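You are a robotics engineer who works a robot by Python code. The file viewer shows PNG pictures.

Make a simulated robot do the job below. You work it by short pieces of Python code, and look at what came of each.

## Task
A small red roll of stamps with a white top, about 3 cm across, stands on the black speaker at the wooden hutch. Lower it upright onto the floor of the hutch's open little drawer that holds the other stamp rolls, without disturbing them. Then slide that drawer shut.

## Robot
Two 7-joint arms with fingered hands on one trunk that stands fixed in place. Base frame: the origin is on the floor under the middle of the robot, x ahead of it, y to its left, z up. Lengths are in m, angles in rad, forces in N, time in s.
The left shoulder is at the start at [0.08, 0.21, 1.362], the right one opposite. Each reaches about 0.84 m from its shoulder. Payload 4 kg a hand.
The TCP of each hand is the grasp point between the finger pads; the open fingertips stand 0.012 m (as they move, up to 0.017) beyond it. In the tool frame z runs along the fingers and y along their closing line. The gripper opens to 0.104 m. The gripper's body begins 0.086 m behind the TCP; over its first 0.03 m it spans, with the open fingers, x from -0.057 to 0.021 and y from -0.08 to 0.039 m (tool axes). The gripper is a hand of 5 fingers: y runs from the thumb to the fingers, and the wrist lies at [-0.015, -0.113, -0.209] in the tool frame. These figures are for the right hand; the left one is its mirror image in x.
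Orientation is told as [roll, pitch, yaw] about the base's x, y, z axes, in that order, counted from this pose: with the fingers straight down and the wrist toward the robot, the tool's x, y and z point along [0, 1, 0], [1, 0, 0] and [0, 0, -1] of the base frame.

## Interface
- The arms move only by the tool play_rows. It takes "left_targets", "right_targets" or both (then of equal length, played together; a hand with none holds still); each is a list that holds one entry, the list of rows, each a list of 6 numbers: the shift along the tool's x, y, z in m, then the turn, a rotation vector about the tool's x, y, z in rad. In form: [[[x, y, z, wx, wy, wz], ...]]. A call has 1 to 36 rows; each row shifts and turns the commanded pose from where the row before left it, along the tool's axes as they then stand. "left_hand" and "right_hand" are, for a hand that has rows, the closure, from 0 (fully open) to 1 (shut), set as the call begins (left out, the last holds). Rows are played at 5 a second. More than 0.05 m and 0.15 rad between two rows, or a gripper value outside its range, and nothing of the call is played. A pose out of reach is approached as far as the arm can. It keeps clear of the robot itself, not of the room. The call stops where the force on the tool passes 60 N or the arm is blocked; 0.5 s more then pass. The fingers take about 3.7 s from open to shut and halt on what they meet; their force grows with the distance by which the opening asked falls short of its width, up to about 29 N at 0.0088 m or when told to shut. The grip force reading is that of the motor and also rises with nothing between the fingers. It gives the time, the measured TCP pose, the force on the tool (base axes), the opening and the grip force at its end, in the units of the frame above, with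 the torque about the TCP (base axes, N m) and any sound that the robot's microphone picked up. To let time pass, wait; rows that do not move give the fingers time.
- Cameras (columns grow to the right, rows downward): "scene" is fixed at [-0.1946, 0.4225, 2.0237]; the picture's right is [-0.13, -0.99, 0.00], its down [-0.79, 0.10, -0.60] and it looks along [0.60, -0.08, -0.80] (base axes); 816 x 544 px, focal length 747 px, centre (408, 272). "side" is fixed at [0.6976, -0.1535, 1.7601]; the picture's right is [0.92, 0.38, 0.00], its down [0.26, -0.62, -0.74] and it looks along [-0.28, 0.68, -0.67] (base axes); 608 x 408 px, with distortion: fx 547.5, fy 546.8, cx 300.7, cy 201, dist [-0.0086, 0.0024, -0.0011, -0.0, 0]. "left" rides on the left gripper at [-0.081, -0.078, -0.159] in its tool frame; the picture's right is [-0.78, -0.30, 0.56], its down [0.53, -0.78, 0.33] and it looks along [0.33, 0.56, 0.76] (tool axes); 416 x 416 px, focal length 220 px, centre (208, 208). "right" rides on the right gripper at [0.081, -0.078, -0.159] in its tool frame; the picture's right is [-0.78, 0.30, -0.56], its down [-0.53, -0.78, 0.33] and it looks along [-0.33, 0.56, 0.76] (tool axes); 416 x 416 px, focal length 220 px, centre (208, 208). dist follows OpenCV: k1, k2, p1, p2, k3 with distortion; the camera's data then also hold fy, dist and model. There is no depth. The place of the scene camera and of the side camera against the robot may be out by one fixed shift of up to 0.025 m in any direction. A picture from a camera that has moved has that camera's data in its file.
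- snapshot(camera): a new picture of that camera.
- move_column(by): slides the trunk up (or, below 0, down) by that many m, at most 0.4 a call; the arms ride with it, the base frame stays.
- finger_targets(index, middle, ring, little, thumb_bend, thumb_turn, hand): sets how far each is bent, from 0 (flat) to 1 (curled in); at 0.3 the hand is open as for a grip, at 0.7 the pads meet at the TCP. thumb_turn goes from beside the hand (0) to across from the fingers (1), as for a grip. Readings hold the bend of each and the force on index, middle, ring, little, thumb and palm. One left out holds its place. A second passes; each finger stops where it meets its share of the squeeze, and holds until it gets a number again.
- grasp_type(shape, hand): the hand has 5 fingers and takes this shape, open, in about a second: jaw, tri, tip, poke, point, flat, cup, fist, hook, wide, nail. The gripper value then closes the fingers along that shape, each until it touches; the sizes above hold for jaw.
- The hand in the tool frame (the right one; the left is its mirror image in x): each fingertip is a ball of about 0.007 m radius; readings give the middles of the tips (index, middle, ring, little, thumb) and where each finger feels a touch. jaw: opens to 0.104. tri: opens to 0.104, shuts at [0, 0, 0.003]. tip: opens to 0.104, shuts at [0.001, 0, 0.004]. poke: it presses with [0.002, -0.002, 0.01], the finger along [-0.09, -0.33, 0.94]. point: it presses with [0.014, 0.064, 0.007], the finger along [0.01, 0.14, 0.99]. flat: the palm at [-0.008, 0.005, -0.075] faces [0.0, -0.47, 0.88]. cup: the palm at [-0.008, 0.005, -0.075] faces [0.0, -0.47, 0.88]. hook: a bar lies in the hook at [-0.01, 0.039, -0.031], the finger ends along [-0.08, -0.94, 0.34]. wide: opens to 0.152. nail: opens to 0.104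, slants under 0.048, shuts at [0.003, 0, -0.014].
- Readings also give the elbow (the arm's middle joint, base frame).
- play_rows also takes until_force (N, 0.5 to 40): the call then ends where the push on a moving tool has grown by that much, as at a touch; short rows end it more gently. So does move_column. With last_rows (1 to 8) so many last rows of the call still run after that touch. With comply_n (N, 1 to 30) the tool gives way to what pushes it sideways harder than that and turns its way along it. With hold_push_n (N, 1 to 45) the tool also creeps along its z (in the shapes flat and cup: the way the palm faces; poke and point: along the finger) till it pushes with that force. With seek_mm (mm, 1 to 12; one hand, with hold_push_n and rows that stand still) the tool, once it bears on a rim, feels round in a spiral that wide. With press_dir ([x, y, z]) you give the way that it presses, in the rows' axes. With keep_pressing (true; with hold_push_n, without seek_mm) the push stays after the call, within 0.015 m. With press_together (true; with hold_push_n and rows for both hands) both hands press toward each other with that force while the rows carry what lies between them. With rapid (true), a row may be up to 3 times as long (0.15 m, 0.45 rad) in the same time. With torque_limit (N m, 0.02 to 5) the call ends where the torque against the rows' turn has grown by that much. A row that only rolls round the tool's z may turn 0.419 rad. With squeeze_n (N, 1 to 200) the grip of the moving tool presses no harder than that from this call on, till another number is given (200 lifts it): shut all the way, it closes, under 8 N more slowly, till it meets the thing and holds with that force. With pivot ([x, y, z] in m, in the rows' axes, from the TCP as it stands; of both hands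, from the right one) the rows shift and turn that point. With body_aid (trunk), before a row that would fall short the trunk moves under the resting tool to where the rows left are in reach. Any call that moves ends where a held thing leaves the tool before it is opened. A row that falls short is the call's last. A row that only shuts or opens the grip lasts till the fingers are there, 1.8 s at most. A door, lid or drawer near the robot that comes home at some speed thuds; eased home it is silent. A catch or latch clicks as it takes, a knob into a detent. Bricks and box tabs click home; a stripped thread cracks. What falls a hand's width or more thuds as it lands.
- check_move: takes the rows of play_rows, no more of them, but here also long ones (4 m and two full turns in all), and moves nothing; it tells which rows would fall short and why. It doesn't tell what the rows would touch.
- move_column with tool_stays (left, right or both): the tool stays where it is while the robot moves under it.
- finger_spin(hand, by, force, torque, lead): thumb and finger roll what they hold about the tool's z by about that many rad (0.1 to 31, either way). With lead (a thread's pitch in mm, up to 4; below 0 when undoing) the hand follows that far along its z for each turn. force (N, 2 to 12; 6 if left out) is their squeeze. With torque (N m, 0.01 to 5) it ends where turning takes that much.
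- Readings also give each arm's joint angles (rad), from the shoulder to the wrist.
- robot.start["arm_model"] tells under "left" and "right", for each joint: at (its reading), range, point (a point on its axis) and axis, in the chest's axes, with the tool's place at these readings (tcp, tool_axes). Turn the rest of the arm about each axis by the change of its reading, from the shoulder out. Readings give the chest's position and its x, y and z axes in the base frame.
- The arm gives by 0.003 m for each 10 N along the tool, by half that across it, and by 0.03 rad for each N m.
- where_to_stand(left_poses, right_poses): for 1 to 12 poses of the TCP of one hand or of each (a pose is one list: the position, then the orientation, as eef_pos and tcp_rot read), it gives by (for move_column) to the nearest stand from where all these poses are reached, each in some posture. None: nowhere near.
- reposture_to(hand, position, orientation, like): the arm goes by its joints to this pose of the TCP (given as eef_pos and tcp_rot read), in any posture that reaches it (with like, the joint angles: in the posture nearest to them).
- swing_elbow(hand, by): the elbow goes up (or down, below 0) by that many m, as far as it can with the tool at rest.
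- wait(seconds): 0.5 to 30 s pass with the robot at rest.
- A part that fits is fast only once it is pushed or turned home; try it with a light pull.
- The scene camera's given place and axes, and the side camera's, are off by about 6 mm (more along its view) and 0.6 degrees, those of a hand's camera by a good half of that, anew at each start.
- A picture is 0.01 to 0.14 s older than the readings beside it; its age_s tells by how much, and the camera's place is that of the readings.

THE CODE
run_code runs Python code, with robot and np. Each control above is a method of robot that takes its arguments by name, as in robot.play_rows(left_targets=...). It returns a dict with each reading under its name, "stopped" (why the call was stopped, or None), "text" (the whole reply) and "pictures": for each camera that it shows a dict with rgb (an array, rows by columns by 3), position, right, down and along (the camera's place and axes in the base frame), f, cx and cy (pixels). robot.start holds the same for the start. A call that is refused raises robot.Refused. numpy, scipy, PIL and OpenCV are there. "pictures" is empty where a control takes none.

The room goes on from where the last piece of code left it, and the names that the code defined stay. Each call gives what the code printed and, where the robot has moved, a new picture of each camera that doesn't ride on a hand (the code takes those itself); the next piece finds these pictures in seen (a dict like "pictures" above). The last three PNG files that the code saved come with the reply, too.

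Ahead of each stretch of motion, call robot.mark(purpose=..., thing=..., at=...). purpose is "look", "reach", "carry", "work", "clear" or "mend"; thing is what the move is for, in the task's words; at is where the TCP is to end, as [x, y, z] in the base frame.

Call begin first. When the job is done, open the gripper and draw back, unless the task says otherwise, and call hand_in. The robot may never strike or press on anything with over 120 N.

Request:
begin()

```text
The code runs in /workdir/runs/start0.
time_s: 0.0
left_eef_pos: [0.3108, 0.4522, 1.2693]
left_tcp_rot: [-0.003, 0.001, 0.002]
left_wrist_force: [0.2, 0.7, 0.6]
left_torque: [-0.01, -0.02, -0.01]
left_finger_gap: 0.1035
left_finger_force: 0.2
left_shape: jaw
left_bend: [0.3, 0.3, 0.3, 0.3, 0.3, 0.97]
left_finger forces: [0.0, 0.0, 0.1, 0.0, 0.0, 0.0]
left_fingertips: [[-0.0059, 0.0579, 0.0026], [0.0111, 0.0587, 0.0045], [0.0282, 0.0601, -0.0004], [0.0435, 0.0571, -0.0193], [0.0, -0.0587, 0.0015]]
left_joint angles: [-1.433, -1.161, 2.51, 1.95, 1.433, -1.913, -0.038]
left_elbow: [0.0289, 0.4727, 1.2283]
right_eef_pos: [0.6024, 0.0192, 1.2369]
right_tcp_rot: [-0.004, 0.003, 0.0]
right_wrist_force: [-0.6, 0.3, 0.1]
right_torque: [-0.02, -0.02, 0.0]
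right_finger_gap: 0.1037
right_finger_force: 0.1
right_shape: jaw
right_bend: [0.3, 0.3, 0.3, 0.3, 0.3, 0.97]
right_finger forces: [0.0, 0.0, 0.0, 0.1, 0.0, 0.0]
right_fingertips: [[0.0068, 0.0575, 0.0025], [-0.0114, 0.0587, 0.0033], [-0.0276, 0.0592, -0.0001], [-0.0432, 0.0568, -0.0188], [0.0003, -0.0595, 0.0027]]
right_joint angles: [-0.349, 1.152, -0.227, 1.236, -0.091, -1.799, 0.457]
right_elbow: [0.3316, -0.1222, 1.2217]
trunk travel left (down, up): [-0.737, 0.103]
chest position: [0.0026, 0.003, 1.3627]
chest axes: [[1.0, 0.0, -0.0022], [0.0, 1.0, -0.0017], [0.0022, 0.0017, 1.0]]
at 0 s; pictures: scene, side
```

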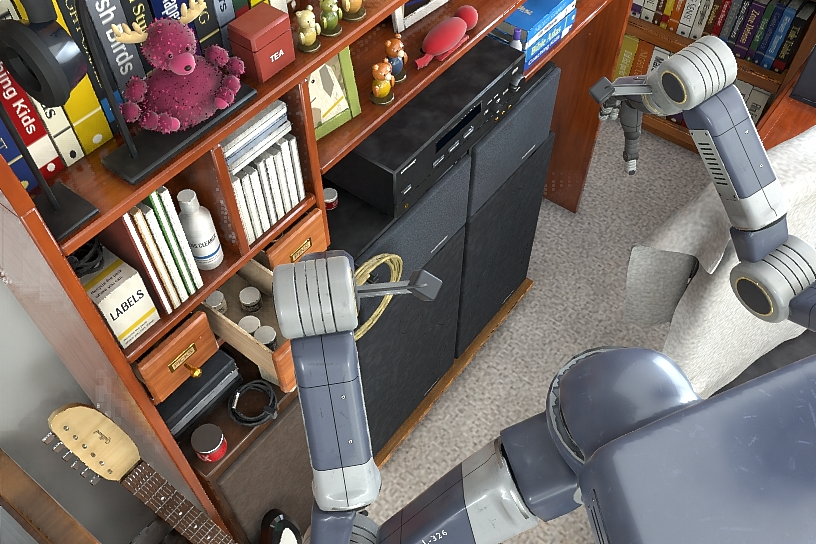

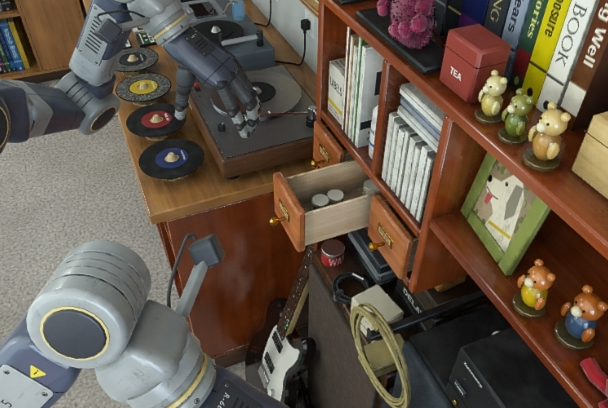

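```python
from PIL import Image
import json
print(robot.start.keys())
P=robot.start['pictures']
for k,v in P.items():
    print(k,{a:(b if a!='rgb' else b.shape) for a,b in v.items()})
def crop(pic,box,s,name):
    im=Image.fromarray(pic['rgb']).crop(box)
    im=im.resize((int(im.width*s),int(im.height*s)),Image.BICUBIC); im.save(name)
crop(P['scene'],(120,150,440,490),3.4,'a.png')
crop(P['side'],(250,120,500,408),4,'b.png')
l=robot.snapshot(camera='left'); r=robot.snapshot(camera='right')
print(l.keys())
L0=l['pictures']['left'];R0=r['pictures']['right']
Image.fromarray(np.hstack([L0['rgb'],R0['rgb']])).resize((1664,832),Image.BICUBIC).save('c.png')
print(robot.start['arm_model'])
```

```text
dict_keys(['stopped', 'text', 'time_s', 'left_eef_pos', 'left_tcp_rot', 'left_wrist_force', 'left_torque', 'left_finger_gap', 'left_finger_force', 'left_shape', 'left_bend', 'left_finger forces', 'left_fingertips', 'left_joint angles', 'left_elbow', 'right_eef_pos', 'right_tcp_rot', 'right_wrist_force', 'right_torque', 'right_finger_gap', 'right_finger_force', 'right_shape', 'right_bend', 'right_finger forces', 'right_fingertips', 'right_joint angles', 'right_elbow', 'trunk travel left (down, up)', 'chest position', 'chest axes', 'pictures', 'arm_model'])
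scene {'position': array([-0.1946,  0.4225,  2.0237]), 'right': array([-0.1272, -0.9919,  0.    ]), 'down': array([-0.7914,  0.1015, -0.6028]), 'along': array([ 0.5979, -0.0767, -0.7979]), 'f': 747.3, 'cx': 408.0, 'cy': 272.0, 'age_s': 0.026, 'rgb': (544, 816, 3)}
right {'position': array([0.525 , 0.0993, 1.395 ]), 'right': array([ 0.2957, -0.7755,  0.5578]), 'down': array([-0.7776, -0.5345, -0.331 ]), 'along': array([ 0.5548, -0.3358, -0.7612]), 'f': 220.2, 'cx': 208.0, 'cy': 208.0, 'age_s': 0.028, 'rgb': (416, 416, 3)}
left {'position': array([0.2328, 0.3708, 1.4254]), 'right': array([-0.2951, -0.7774, -0.5555]), 'down': array([-0.778 ,  0.533 , -0.3325]), 'along': array([ 0.5546,  0.3341, -0.7621]), 'f': 220.2, 'cx': 208.0, 'cy': 208.0, 'age_s': 0.053, 'rgb': (416, 416, 3)}
side {'position': array([ 0.6976, -0.1535,  1.7601]), 'right': array([0.9235, 0.3835, 0.    ]), 'down': array([ 0.2575, -0.62  , -0.7411]), 'along': array([-0.2842,  0.6844, -0.6714]), 'f': 547.5, 'cx': 300.7, 'cy': 201.0, 'fy': 546.8, 'dist': array([-0.0086,  0.0024, -0.0011, -0.    ,  0.    ]), 'model': 'radial', 'age_s': 0.035, 'rgb': (408, 608, 3)}
dict_keys(['stopped', 'text', 'taken', 'pictures'])
{'left': {'at': [-1.43292, -1.15995, 2.50943, 1.94883, 1.43361, -1.91288, -0.03787], 'range': [[-1.8675, 1.8675], [-1.15192, 2.16421], [-2.56563, 2.56563], [0.03491, 2.56563], [-2.86234, 2.86234], [-2.00713, 2.00713], [-3.00197, 3.00197]], 'point': [[0.0769, 0.2076, 0.0706], [0.077, 0.2077, 0.0006], [0.0658, 0.2895, -0.0352], [0.0287, 0.4724, -0.1337], [0.0796, 0.456, -0.0515], [0.1913, 0.4632, 0.1191], [0.2336, 0.4634, 0.0633]], 'axis': [[-0.0022, -0.0017, 1.0], [-0.9905, -0.1375, -0.0024], [0.1252, -0.9087, 0.3982], [0.8327, -0.122, -0.5401], [-0.5475, -0.0356, -0.836], [0.032, -0.9993, 0.0216], [-0.604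, -0.0021, 0.797]], 'slides': [False, False, False, False, False, False, False], 'tcp': [0.3054, 0.4487, -0.0899], 'tool_axes': [[-0.0018, 1.0, 0.0013], [1.0, 0.0017, 0.0028], [0.0028, 0.0013, -1.0]]}, 'right': {'at': [-0.34837, 1.15262, -0.22602, 1.23639, -0.09076, -1.79996, 0.45658], 'range': [[-1.8675, 1.8675], [-1.15192, 2.16421], [-2.56563, 2.56563], [0.03491, 2.56563], [-2.86234, 2.86234], [-2.00713, 2.00713], [-3.00197, 3.00197]], 'point': [[0.0769, -0.2124, 0.0699], [0.077, -0.2123, -0.0001], [0.1544, -0.1841, -0.0364], [0.3291, -0.1253, -0.139], [0.3685, -0.0879, -0.0574], [0.4826, -0.0006, 0.0874], [0.5249, -0.0005, 0.0317]], 'axis': [[0.0022, 0.0017, -1.0], [0.3414, -0.9399, -0.0008], [0.8598, 0.3127, -0.4036], [0.4178, -0.8853, 0.2043], [0.5595, 0.4278, 0.7099], [0.3511, -0.8982, 0.2646], [0.6041, 0.0015, -0.7969]], 'slides': [False, False, False, False, False, False, False], 'tcp': [0.5967, 0.0147, -0.1214], 'tool_axes': [[0.0002, 1.0, 0.002], [1.0, -0.0002, 0.0029], [0.0029, 0.002, -1.0]]}}
at 0 s; pictures: a.png, b.png, c.png
```

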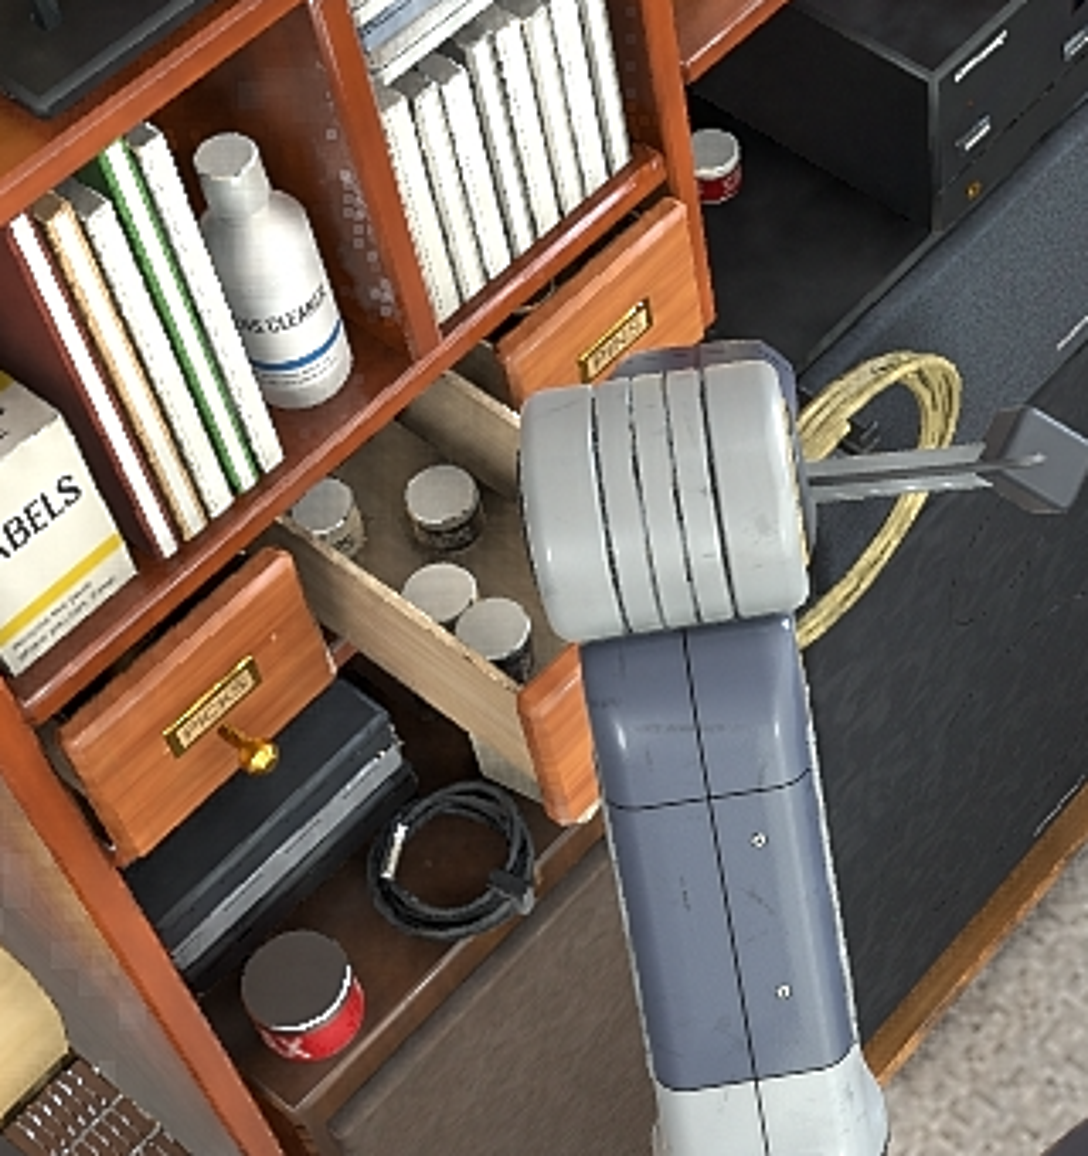

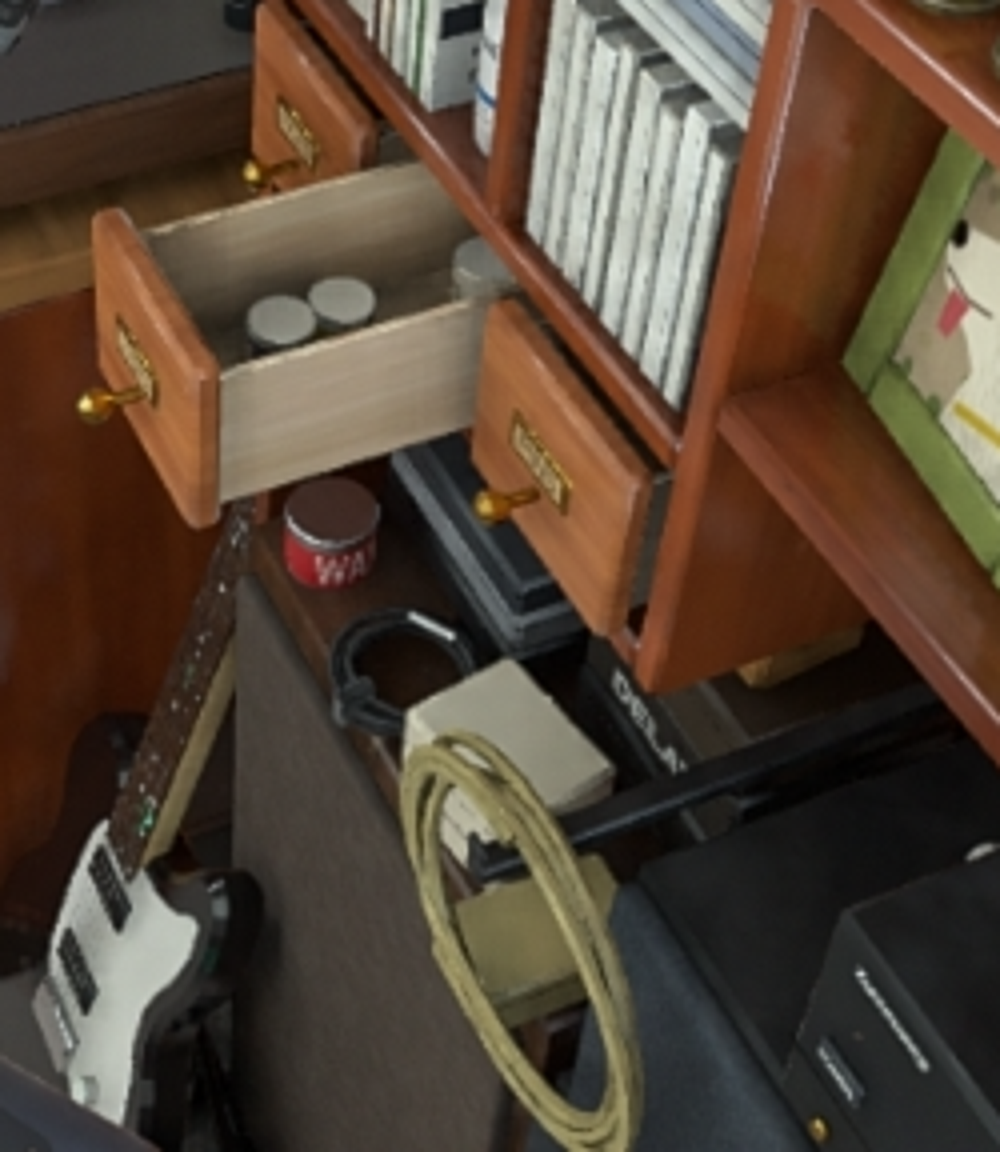

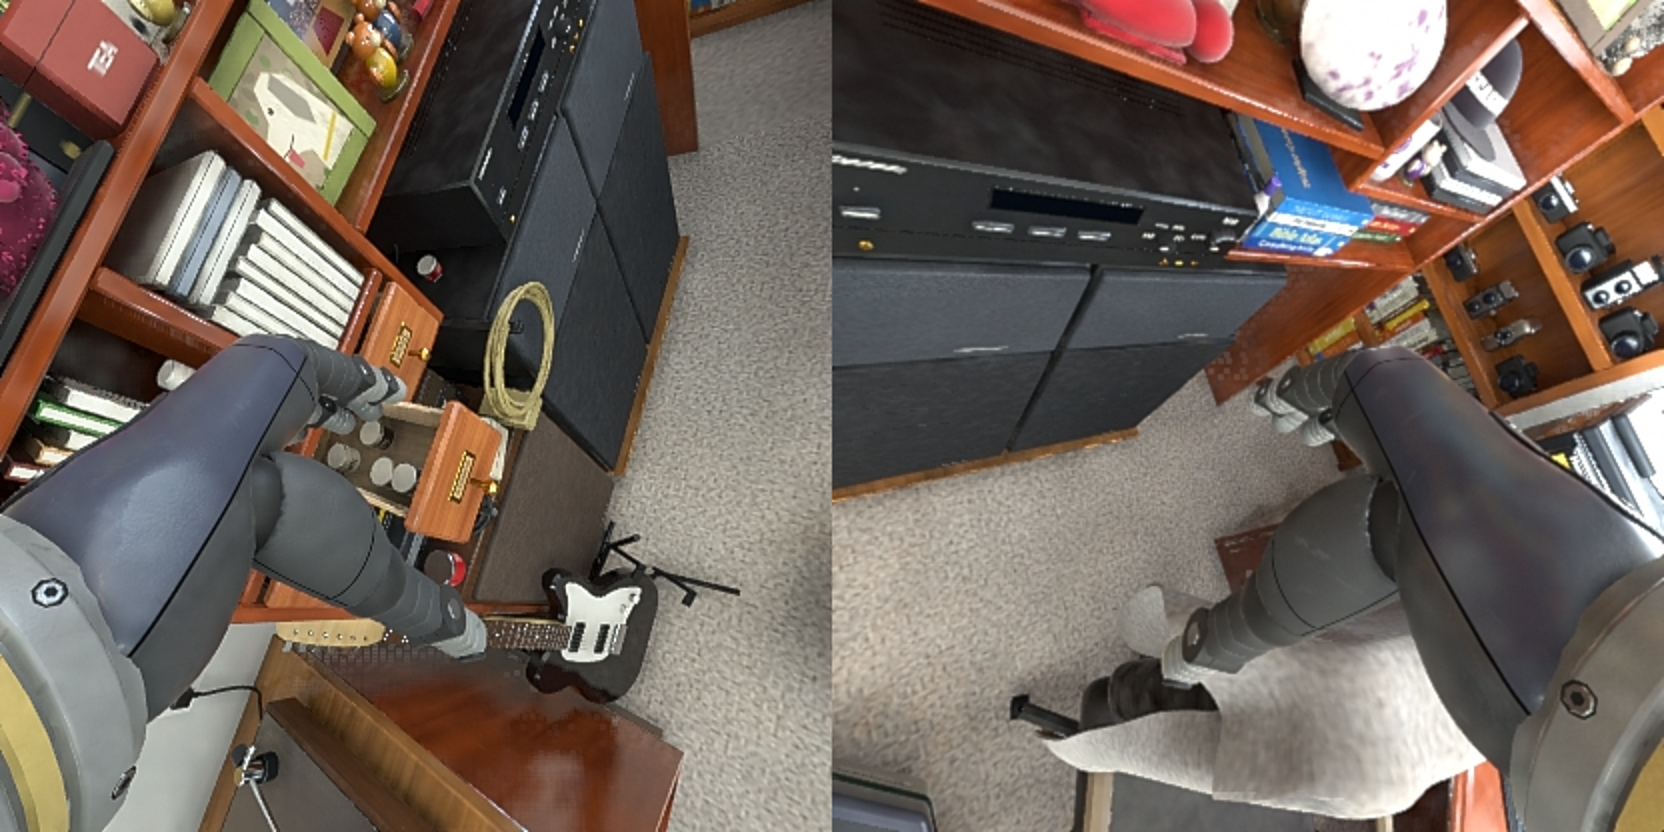

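```python
import cv2
from PIL import ImageDraw
from scipy.spatial.transform import Rotation as Rot
np.set_printoptions(precision=4,suppress=True,linewidth=160)
def ray(p,uv):
    u,v=uv
    if 'dist' in p:
        K=np.array([[p['f'],0,p['cx']],[0,p['fy'],p['cy']],[0,0,1]])
        x,y=cv2.undistortPoints(np.array([[[u,v]]],float),K,np.array(p['dist']))[0,0]
    else: x=(u-p['cx'])/p['f'];y=(v-p['cy'])/p['f']
    d=x*np.array(p['right'])+y*np.array(p['down'])+np.array(p['along'])
    return np.array(p['position']),d/np.linalg.norm(d)
def proj(p,X):
    d=np.array(X)-p['position']; z=d@p['along']
    return np.array([p['cx']+p['f']*(d@p['right'])/z,p['cy']+p.get('fy',p['f'])*(d@p['down'])/z]).T
def tri(*obs):
    A=np.zeros((3,3));b=np.zeros(3);rs=[ray(p,uv) for p,uv in obs]
    for o,d in rs:
        M=np.eye(3)-np.outer(d,d);A+=M;b+=M@o
    X=np.linalg.solve(A,b)
    return X,np.array([np.linalg.norm(np.cross(X-o,d)) for o,d in rs])
def onz(p,uv,z):
    o,d=ray(p,uv);return o+d*(z-o[2])/d[2]
def gcrop(pic,box,s,name,step=10,gamma=1.0,pts=None):
    a=pic['rgb']
    if gamma!=1: a=(255*(a/255.)**gamma).astype(np.uint8)
    im=Image.fromarray(a).crop(box)
    im=im.resize((int(im.width*s),int(im.height*s)),Image.BICUBIC)
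    d=ImageDraw.Draw(im)
    for x in range((box[0]//step+1)*step,box[2],step):
        X=(x-box[0])*s; d.line([(X,0),(X,8)],fill='cyan'); d.text((X-8,9),str(x),fill='cyan')
        for y in range((box[1]//step+1)*step,box[3],step):
            Y=(y-box[1])*s; d.line([(X-1,Y),(X+1,Y)],fill='cyan');d.line([(X,Y-1),(X,Y+1)],fill='cyan')
    for y in range((box[1]//step+1)*step,box[3],step):
        Y=(y-box[1])*s; d.line([(0,Y),(8,Y)],fill='cyan'); d.text((10,Y-5),str(y),fill='cyan')
    if pts is not None:
        for q in pts:
            u,v=proj(pic,q);X=(u-box[0])*s;Y=(v-box[1])*s
            d.ellipse([X-2,Y-2,X+2,Y+2],fill='lime')
    im.save(name)
S0=P['scene'];D0=P['side']
gcrop(S0,(190,130,420,400),4.5,'a.png',gamma=0.7)
gcrop(D0,(260,150,560,408),4,'b.png',gamma=0.7)
gcrop(L0,(140,70,300,290),5.5,'c.png',gamma=0.7)
```

```text
at 0 s; pictures: a.png, b.png, c.png
```

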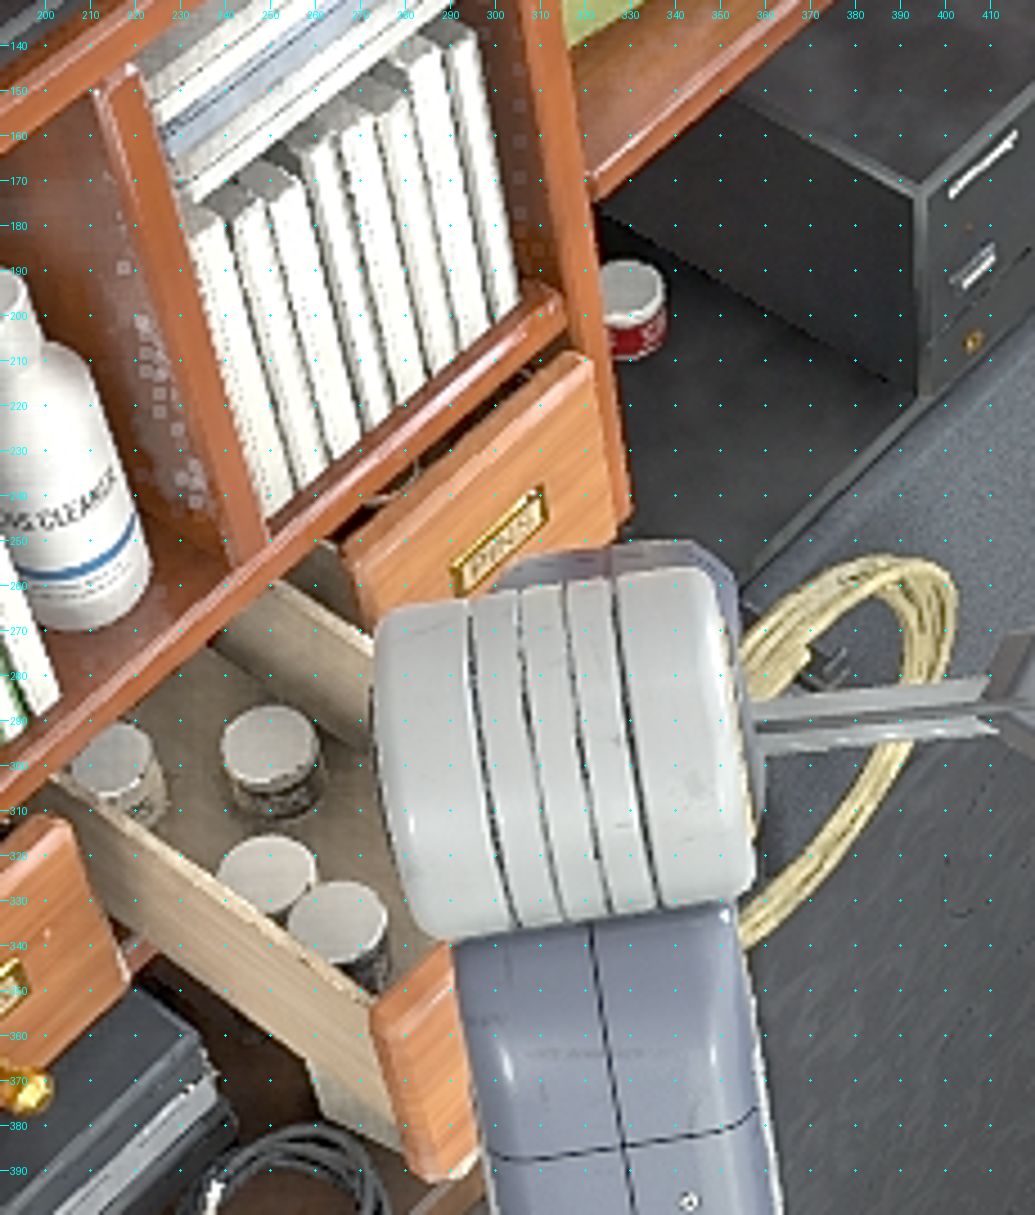

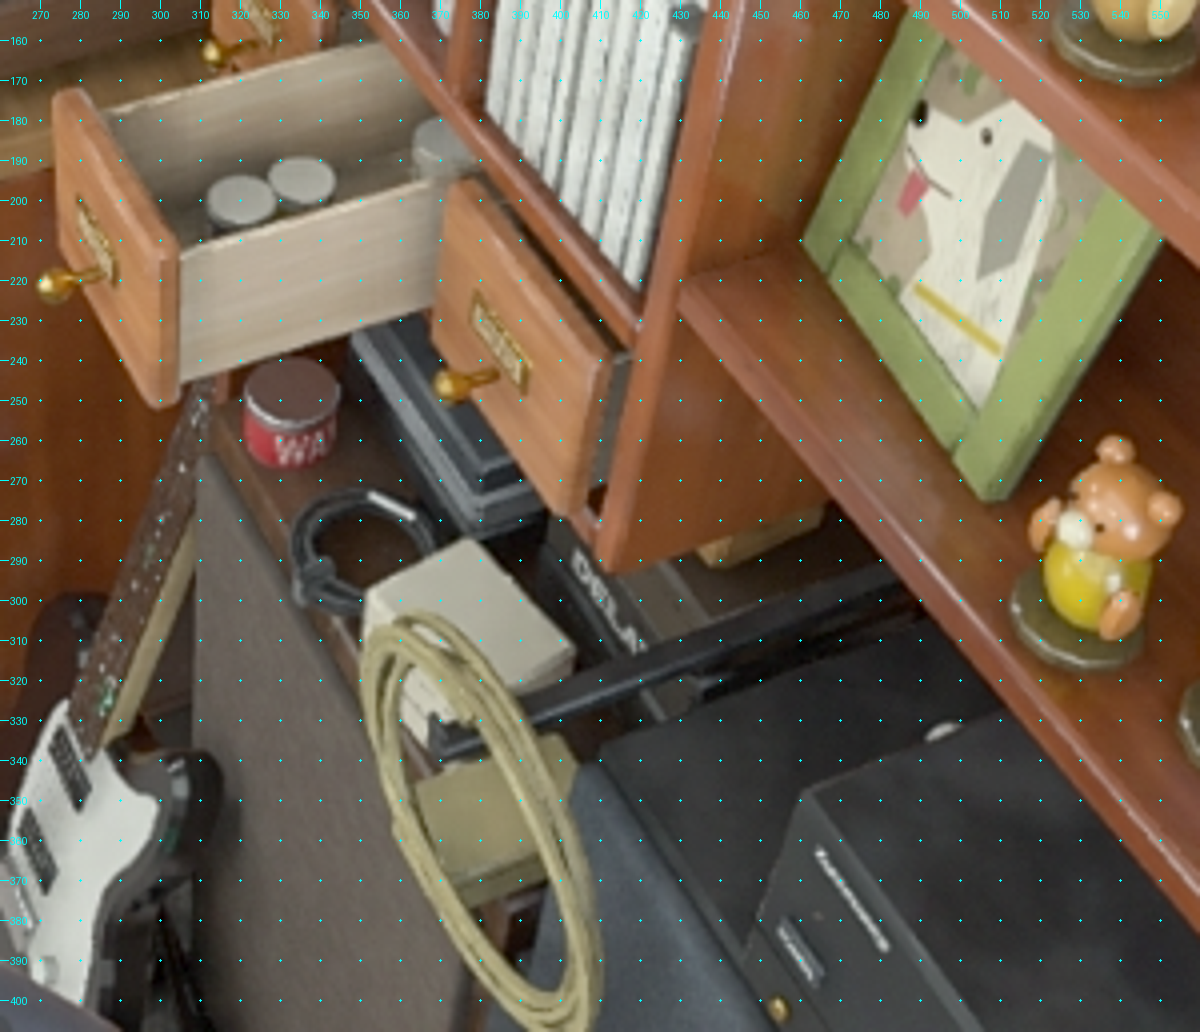

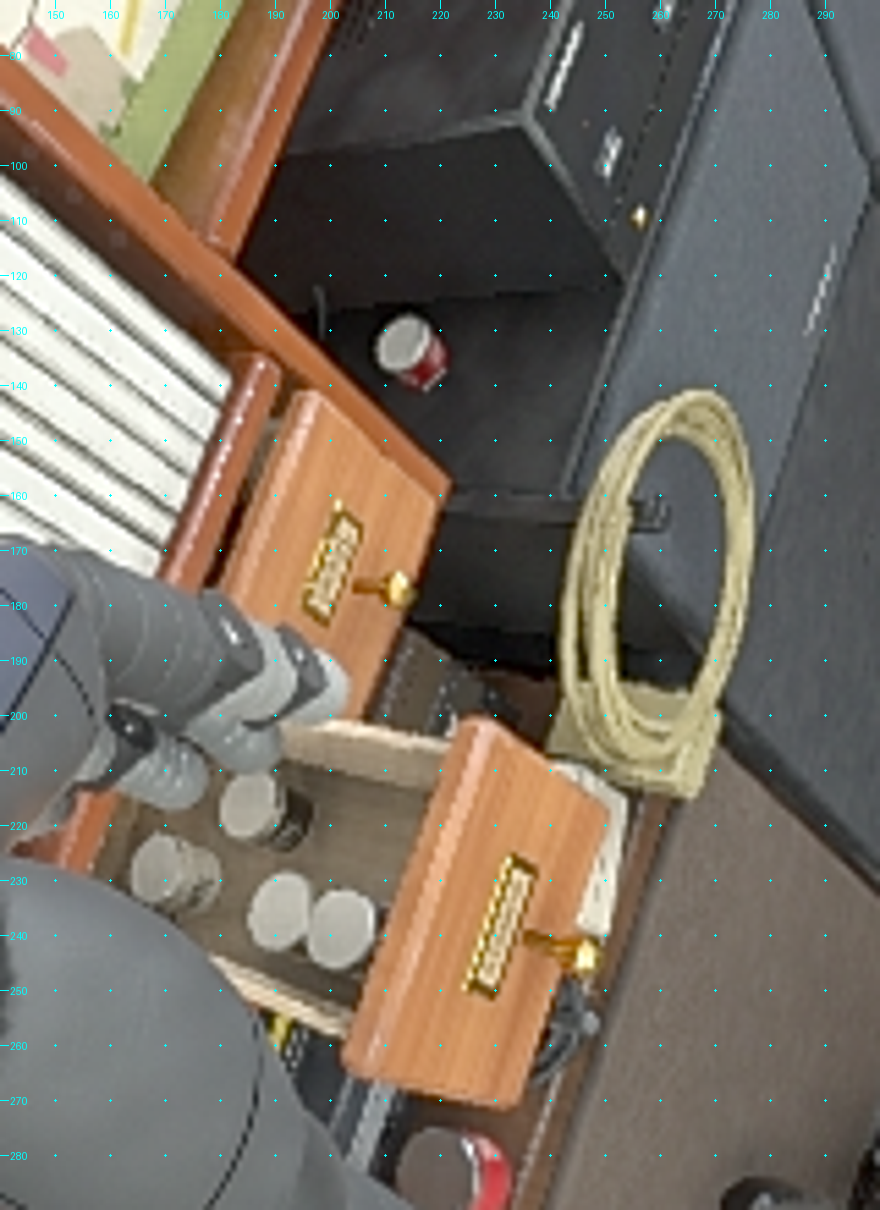

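```python
gcrop(S0,(220,0,580,230),3.5,'a.png',gamma=0.8)
gcrop(D0,(400,0,608,408),3.2,'b.png',gamma=0.8)
gcrop(L0,(0,0,360,140),4,'c.png',gamma=0.8)
```

```text
at 0 s; pictures: a.png, b.png, c.png
```

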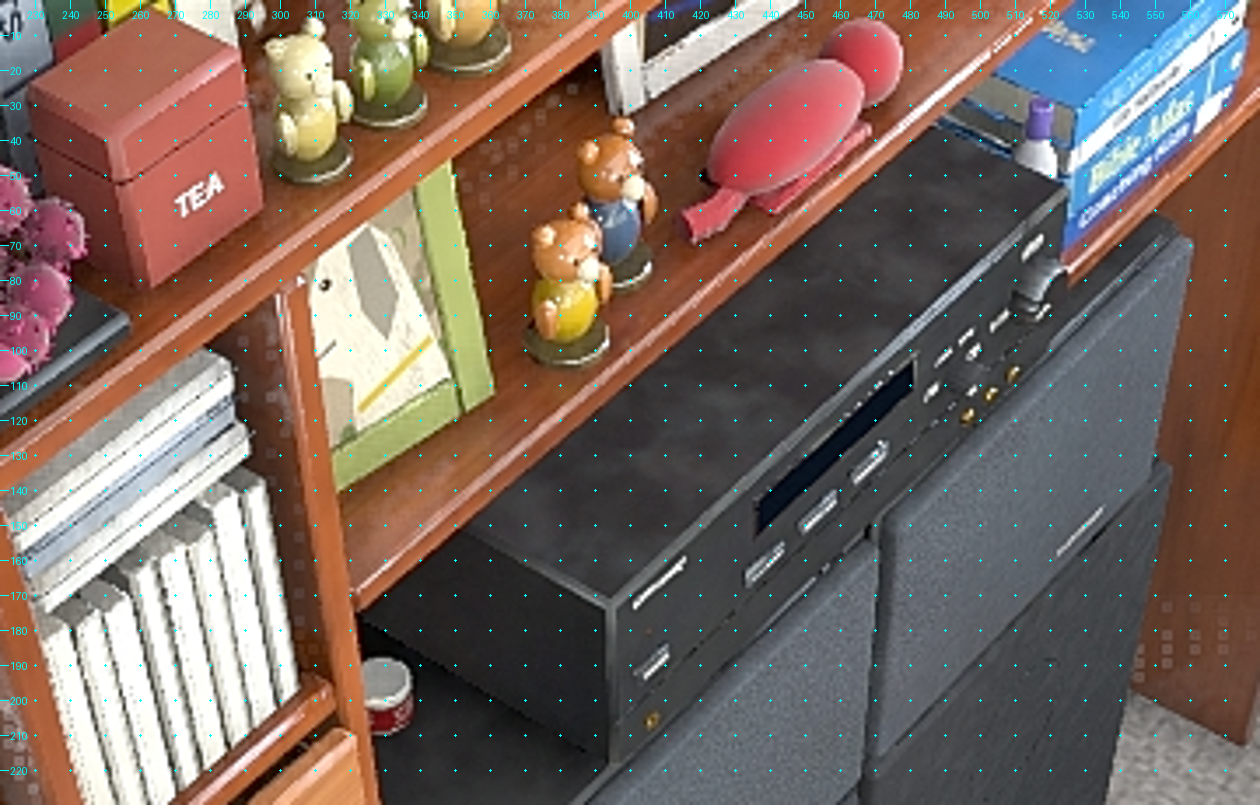

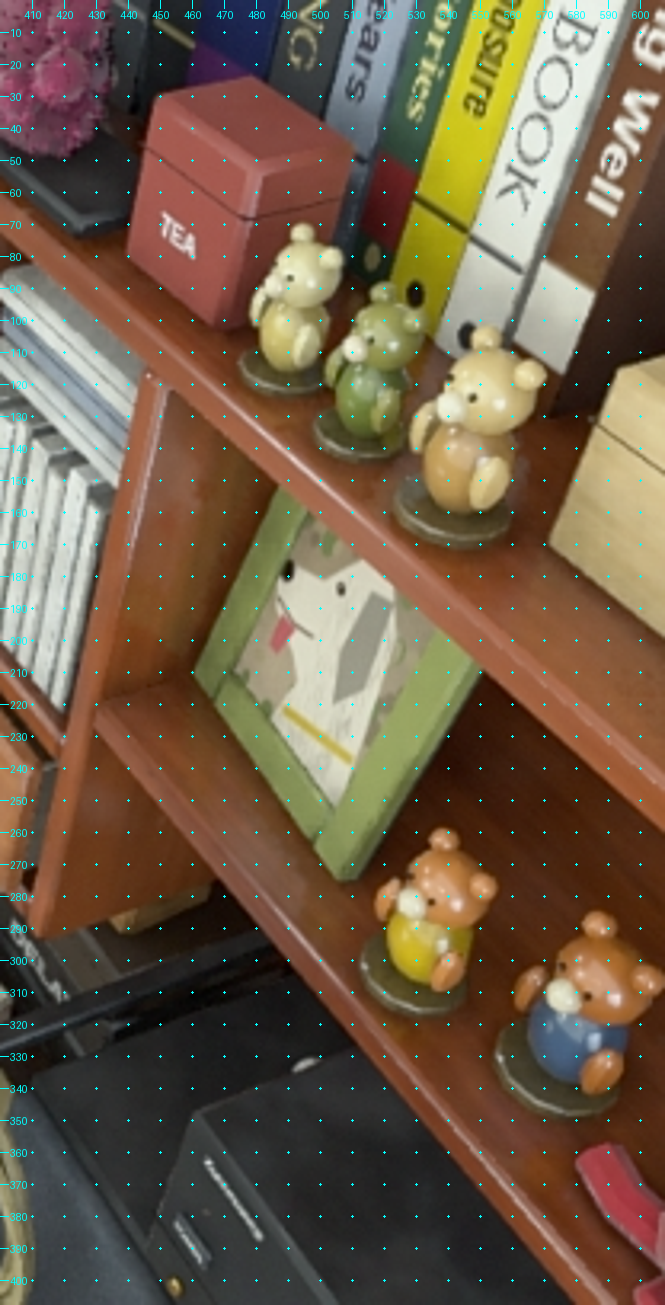

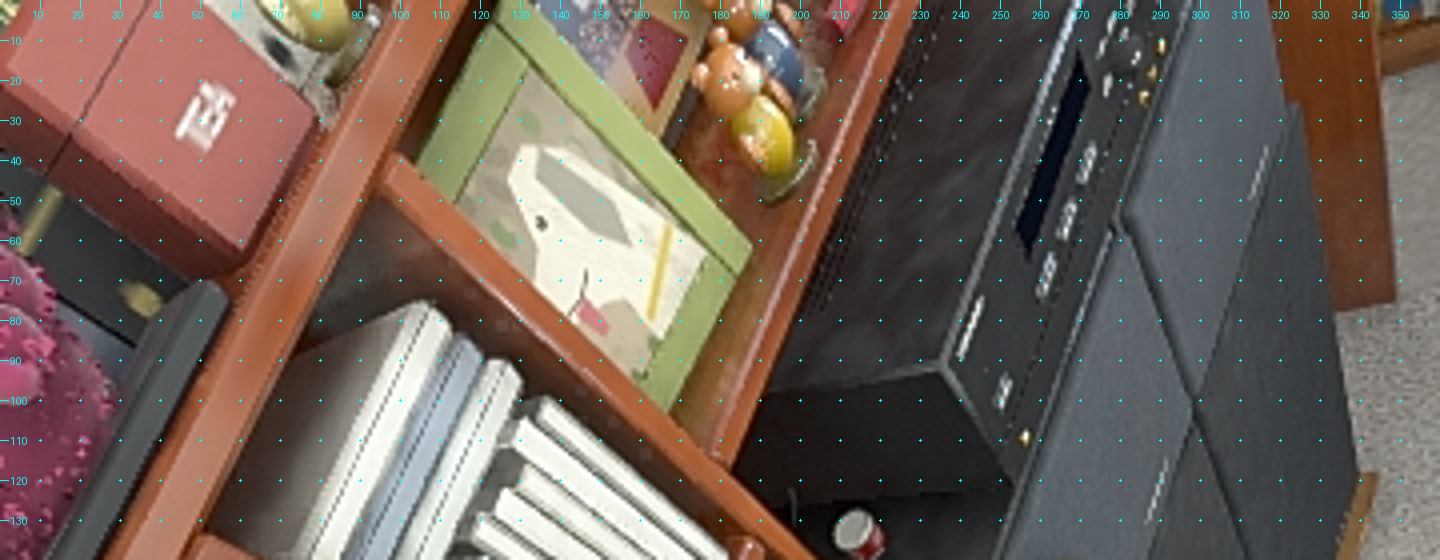

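```python
R_base=np.array([[0,1,0],[1,0,0],[0,0,-1.]]).T
def rotm(rpy): return Rot.from_euler('xyz',rpy).as_matrix()@R_base
def rpy_of(R): return Rot.from_matrix(R@R_base.T).as_euler('xyz')
st=robot.start
def tips(s,h): return np.array(s[h+'_eef_pos'])+np.array(s[h+'_fingertips'])@rotm(s[h+'_tcp_rot']).T
tl=tips(st,'left');tr=tips(st,'right')
gcrop(D0,(150,0,290,160),7,'a.png',gamma=0.7,pts=tl)
gcrop(S0,(570,40,720,190),7,'b.png',gamma=0.8,pts=tr)
gcrop(R0,(0,0,300,260),4,'c.png',gamma=0.8)
```

```text
at 0 s; pictures: a.png, b.png, c.png
```

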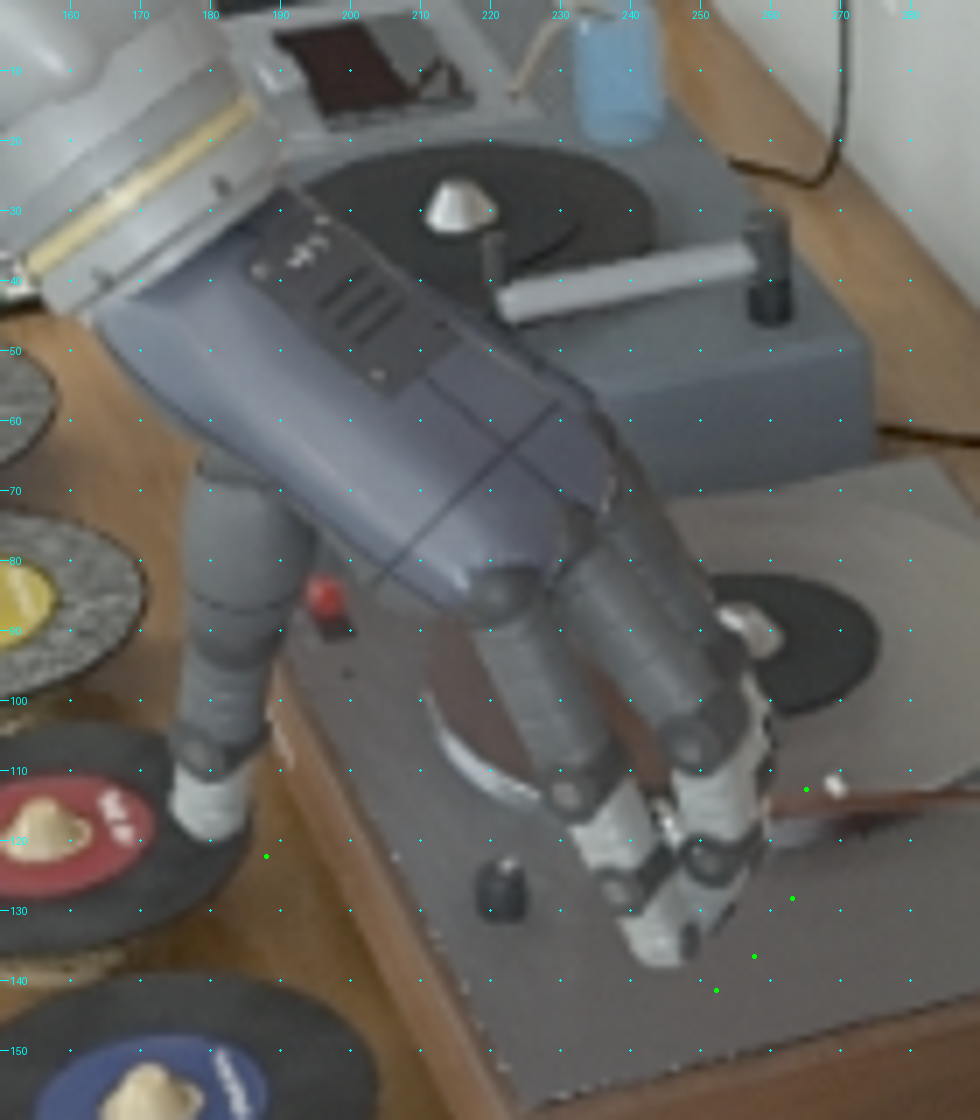

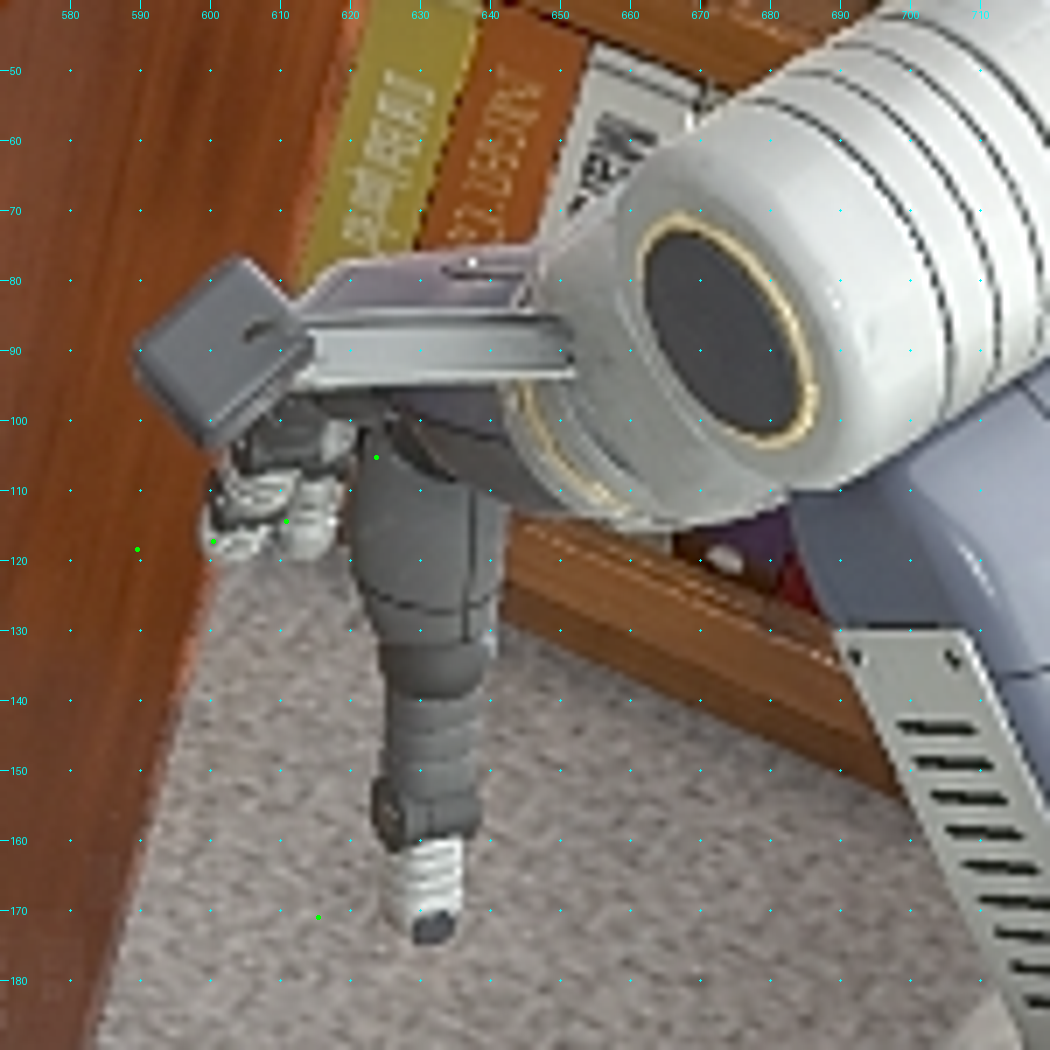

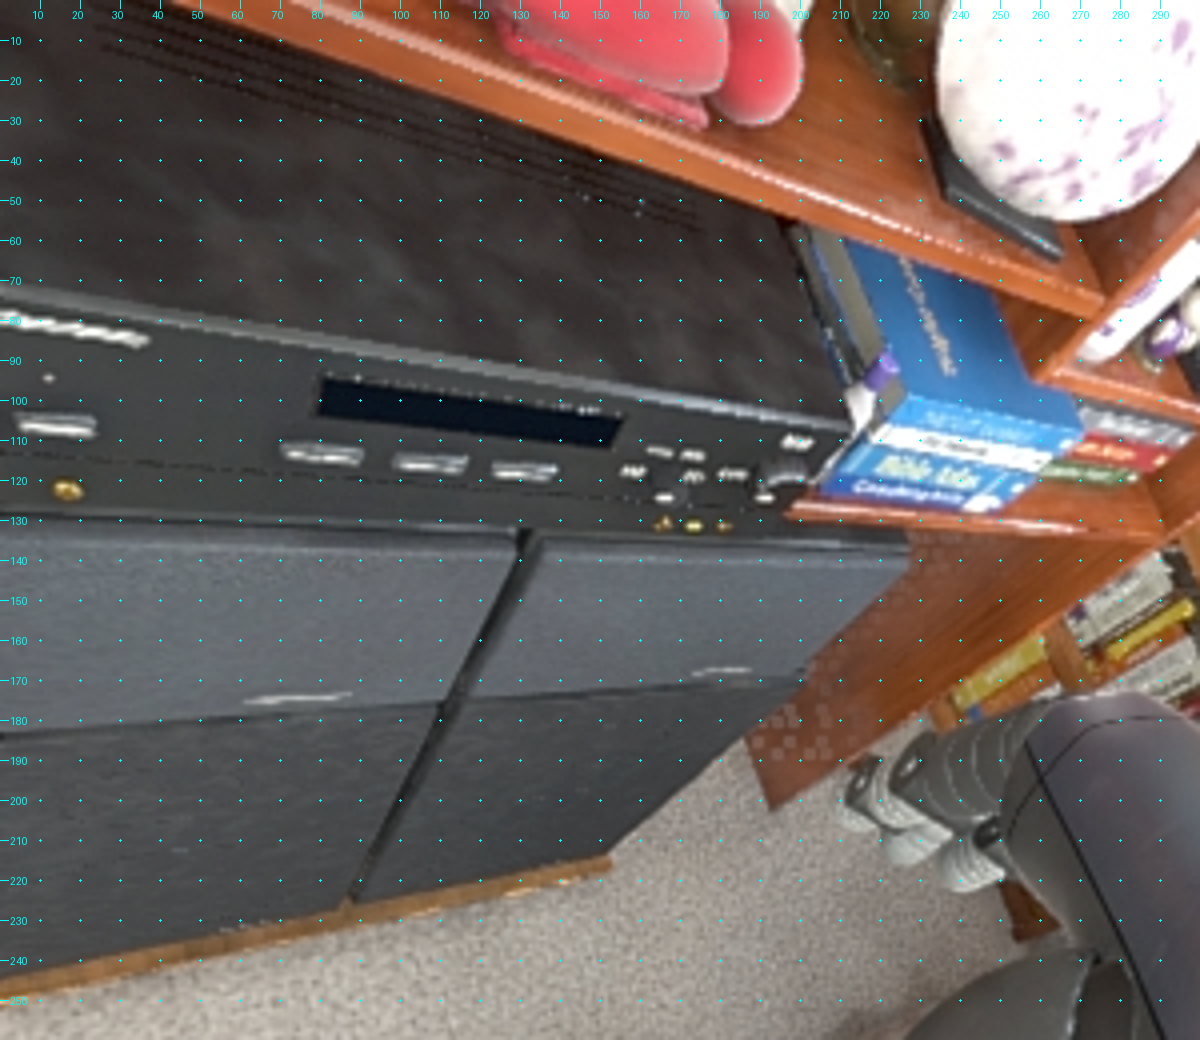

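```python
from scipy.optimize import least_squares
cams={'S':S0,'D':D0,'L':L0,'R':R0}
obs={
'A':{'S':(264.8,334.5),'D':(320.3,200),'L':(202,238.5)},
'B':{'S':(249.5,324.7),'D':(335.3,195.2),'L':(191.2,235.5)},
'C':{'S':(249.8,295.7),'L':(185.3,216.7)},
'Dr':{'S':(214.7,298.8),'D':(371.5,186),'L':(169,228.3)},
'rcv_tl':{'S':(394.2,172),'D':(461,348),'L':(235.5,92)},
'jack':{'S':(406.3,206),'D':(454.7,402),'L':(256.3,109.3),'R':(17,122.4)},
'pwr':{'S':(406.3,189),'D':(460,388),'L':(250.7,98),'R':(14,106)},
'b1':{'S':(438.3,161),'L':(261.6,68.8),'R':(80.5,113.5)},
'b2':{'S':(453.5,146.3),'L':(266.5,54.5),'R':(107.5,115.8)},
'b3':{'S':(468.3,132),'L':(271.4,41),'R':(131,117.8)},
'j1':{'S':(496.3,118.8),'L':(286,24.3),'R':(166,131)},
'j2':{'S':(503,112.8),'L':(288.2,18),'R':(173.5,131.2)},
'j3':{'S':(509.4,106.8),'L':(290.4,11.7),'R':(181,131.5)},
'logo2':{'S':(528.7,151.7),'L':(314.6,43),'R':(180.3,167.8)},
'knob':{'D':(273.3,221.3),'L':(246.5,244)},
'knobR':{'D':(372.5,246),'L':(212.3,177.2)},
'knobL':{'S':(196,372),'D':(314,163)},
'red':{'S':(330.3,194),'L':(213.2,132.5)},
'eye':{'S':(312.8,81.2),'D':(506.5,184),'L':(135.3,55.7)},
'col1':{'S':(342.7,96.7),'D':(510,238.5),'L':(167,55.8)},
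'col2':{'S':(322.5,117.3),'D':(488.5,221.7),'L':(162.5,80)},
'tea':{'S':(277,55.7),'D':(456,73.7),'L':(51.5,29)},
'snout':{'S':(388.3,77.2),'D':(528.6,282.5),'L':(187.7,19.5)},
'snout2':{'S':(400.5,53.8),'D':(576,311.3)},
'frame':{'S':(361,112.8),'D':(506,274.5),'L':(188,61.7)},
'post':{'S':(330,244),'D':(414,292.5),'L':(222,158)},
'foot':{'S':(576,212.5),'L':(348.5,75),'R':(193,202.5)},
'purple':{'S':(517.3,34),'R':(220.3,93)},
}
known=[('D',tl[4],(180,115.5)),('D',tl[0],(244,133.8)),('S',tr[4],(631,169.5)),('S',tr[0],(603.5,115.5)),('S',tr[1],(613.7,115.3))]
def adj(p,x):
    q=dict(p);Rm=Rot.from_rotvec(x[3:]).as_matrix()
    q['position']=p['position']+x[:3]
    for k in('right','down','along'):q[k]=Rm@p[k]
    return q
names=list(obs);cn=list(cams)
X0=np.array([tri(*[(cams[c],uv) for c,uv in obs[n].items()])[0] for n in names])
sig={'S':(0.016,0.009),'D':(0.016,0.009),'L':(0.003,0.006),'R':(0.003,0.006)}
def undist(p,uv):
    o,d=ray(p,uv);return proj(p,o+d)
def res(x):
    C={c:adj(cams[c],x[6*i:6*i+6]) for i,c in enumerate(cn)}
    X=x[6*len(cn):].reshape(-1,3);r=[]
    for n,Xi in zip(names,X):
        for c,uv in obs[n].items(): r+=list((proj(C[c],Xi)-undist(cams[c],uv))/0.5)
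    for c,Xi,uv in known: r+=list((proj(C[c],Xi)-undist(cams[c],uv))/1.2)
    for i,c in enumerate(cn): r+=list(x[6*i:6*i+3]/sig[c][0])+list(x[6*i+3:6*i+6]/sig[c][1])
    return np.array(r)
sol=least_squares(res,np.r_[np.zeros(24),X0.ravel()],loss='soft_l1')
print(sol.cost,sol.x[:24].reshape(4,6))
C={c:adj(cams[c],sol.x[6*i:6*i+6]) for i,c in enumerate(cn)}
PX=dict(zip(names,sol.x[24:].reshape(-1,3)))
for n in names: print(n,PX[n],[np.round(proj(C[c],PX[n])-undist(cams[c],uv),1) for c,uv in obs[n].items()])
for c,Xi,uv in known: print(proj(C[c],Xi)-uv)
```

```text
22.21653417118984 [[ 0.0076  0.0099 -0.0126  0.0043 -0.0022  0.0037]
 [ 0.0131  0.0023 -0.0094 -0.0046  0.0027 -0.0017]
 [-0.0019 -0.0002  0.0017  0.0052  0.0035 -0.0048]
 [ 0.0027  0.0037  0.0017 -0.0005 -0.0049  0.0006]]
A [0.4475 0.5772 1.0478] [array([ 0.2, -0.1]), array([ 0.2, -0.1]), array([0.1, 0.4])]
B [0.469  0.6008 1.0475] [array([-0. , -0.3]), array([0., 0.]), array([0.2, 0.4])]
C [0.5219 0.6001 1.0497] [array([-0., -0.]), array([0. , 0.1])]
Dr [0.5251 0.6558 1.0462] [array([-0.1,  0.2]), array([ 0.1, -0.4]), array([ 0.4, -0.4])]
rcv_tl [0.7542 0.3445 1.0578] [array([-0.1,  0.6]), array([-0. ,  0.1]), array([-0.4, -1.4])]
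jack [0.7698 0.3213 0.9502] [array([-0. , -0.3]), array([0.2, 0.1]), array([0.3, 0. ]), array([-0.3,  0.2])]
pwr [0.7693 0.3204 0.9958] [array([0.4, 0.3]), array([ 0.1, -0.4]), array([-0.2,  0.2]), array([ 0.3, -0. ])]
b1 [0.8375 0.2502 0.9941] [array([ 0.2, -0.1]), array([0.1, 0.4]), array([-0. , -0.1])]
b2 [0.8739 0.2149 0.9937] [array([ 0.1, -0. ]), array([0.2, 0.2]), array([ 0. , -0.2])]
b3 [0.9118 0.1795 0.9919] [array([-0.2,  0.3]), array([ 0.2, -0.2]), array([ 0.2, -0.1])]
j1 [0.9888 0.1028 0.9513] [array([0.3, 0. ]), array([-0.1,  0.1]), array([-0.1, -0.1])]
j2 [1.0034 0.0861 0.9533] [array([ 0.1, -0.1]), array([-0.1,  0. ]), array([-0.1,  0.1])]
j3 [1.0201 0.0689 0.954 ] [array([ 0.1, -0.2]), array([-0.1,  0. ]), array([-0.2,  0.2])]
logo2 [ 1.1009 -0.0185  0.735 ] [array([-0.1,  0.2]), array([ 0.1, -0.1]), array([ 0.2, -0.2])]
knob [0.3873 0.4913 1.0459] [array([-0.1,  0.1]), array([-0.2, -0. ])]
knobR [0.5742 0.4992 1.0474] [array([-0.1,  0.2]), array([-0.3, -0. ])]
knobL [0.3946 0.6784 1.0477] [array([0.1, 0.1]), array([ 0.1, -0.1])]
red [0.8175 0.4639 0.951 ] [array([-0.2,  0.2]), array([ 0.1, -1. ])]
eye [0.7511 0.4662 1.2738] [array([0. , 0.3]), array([0.1, 0. ]), array([-0.2, -0.1])]
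col1 [0.7739 0.4218 1.2211] [array([ 0.4, -0.2]), array([ 0.1, -0.3]), array([0.3, 0.7])]
col2 [0.7434 0.458  1.2078] [array([0. , 0.1]), array([ 0.1, -0. ]), array([ 0., -0.])]
tea [0.6533 0.5055 1.3972] [array([-0.3,  0. ]), array([-0.1,  0.3]), array([-0. , -0.2])]
snout [0.8028 0.3452 1.229 ] [array([-0.1,  0. ]), array([ 0.1, -0.1]), array([ 0.3, -0. ])]
snout2 [0.8569 0.3184 1.2323] [array([0.1, 0.1]), array([ 0.1, -0.1])]
frame [0.7816 0.3949 1.1788] [array([-0.2, -0.6]), array([-0.3,  0.3]), array([-0.1,  0.1])]
post [0.661  0.4708 0.9907] [array([-0.4, -0.3]), array([-1.2,  0.9]), array([-0.5, -0.1])]
foot [ 1.5149 -0.3769  0.002 ] [array([-0.2, -0.1]), array([0.1, 0. ]), array([0.2, 0.2])]
purple [1.1184 0.0432 1.0636] [array([ 0.1, -0.1]), array([-0.1,  0. ])]
[-0.1137 -0.4581]
[ 0.1875 -0.0739]
[-0.7524 -0.3565]
[-0.1989  0.57  ]
[ 0.721  -0.3947]
at 0 s; pictures: none, as the robot has not moved
```

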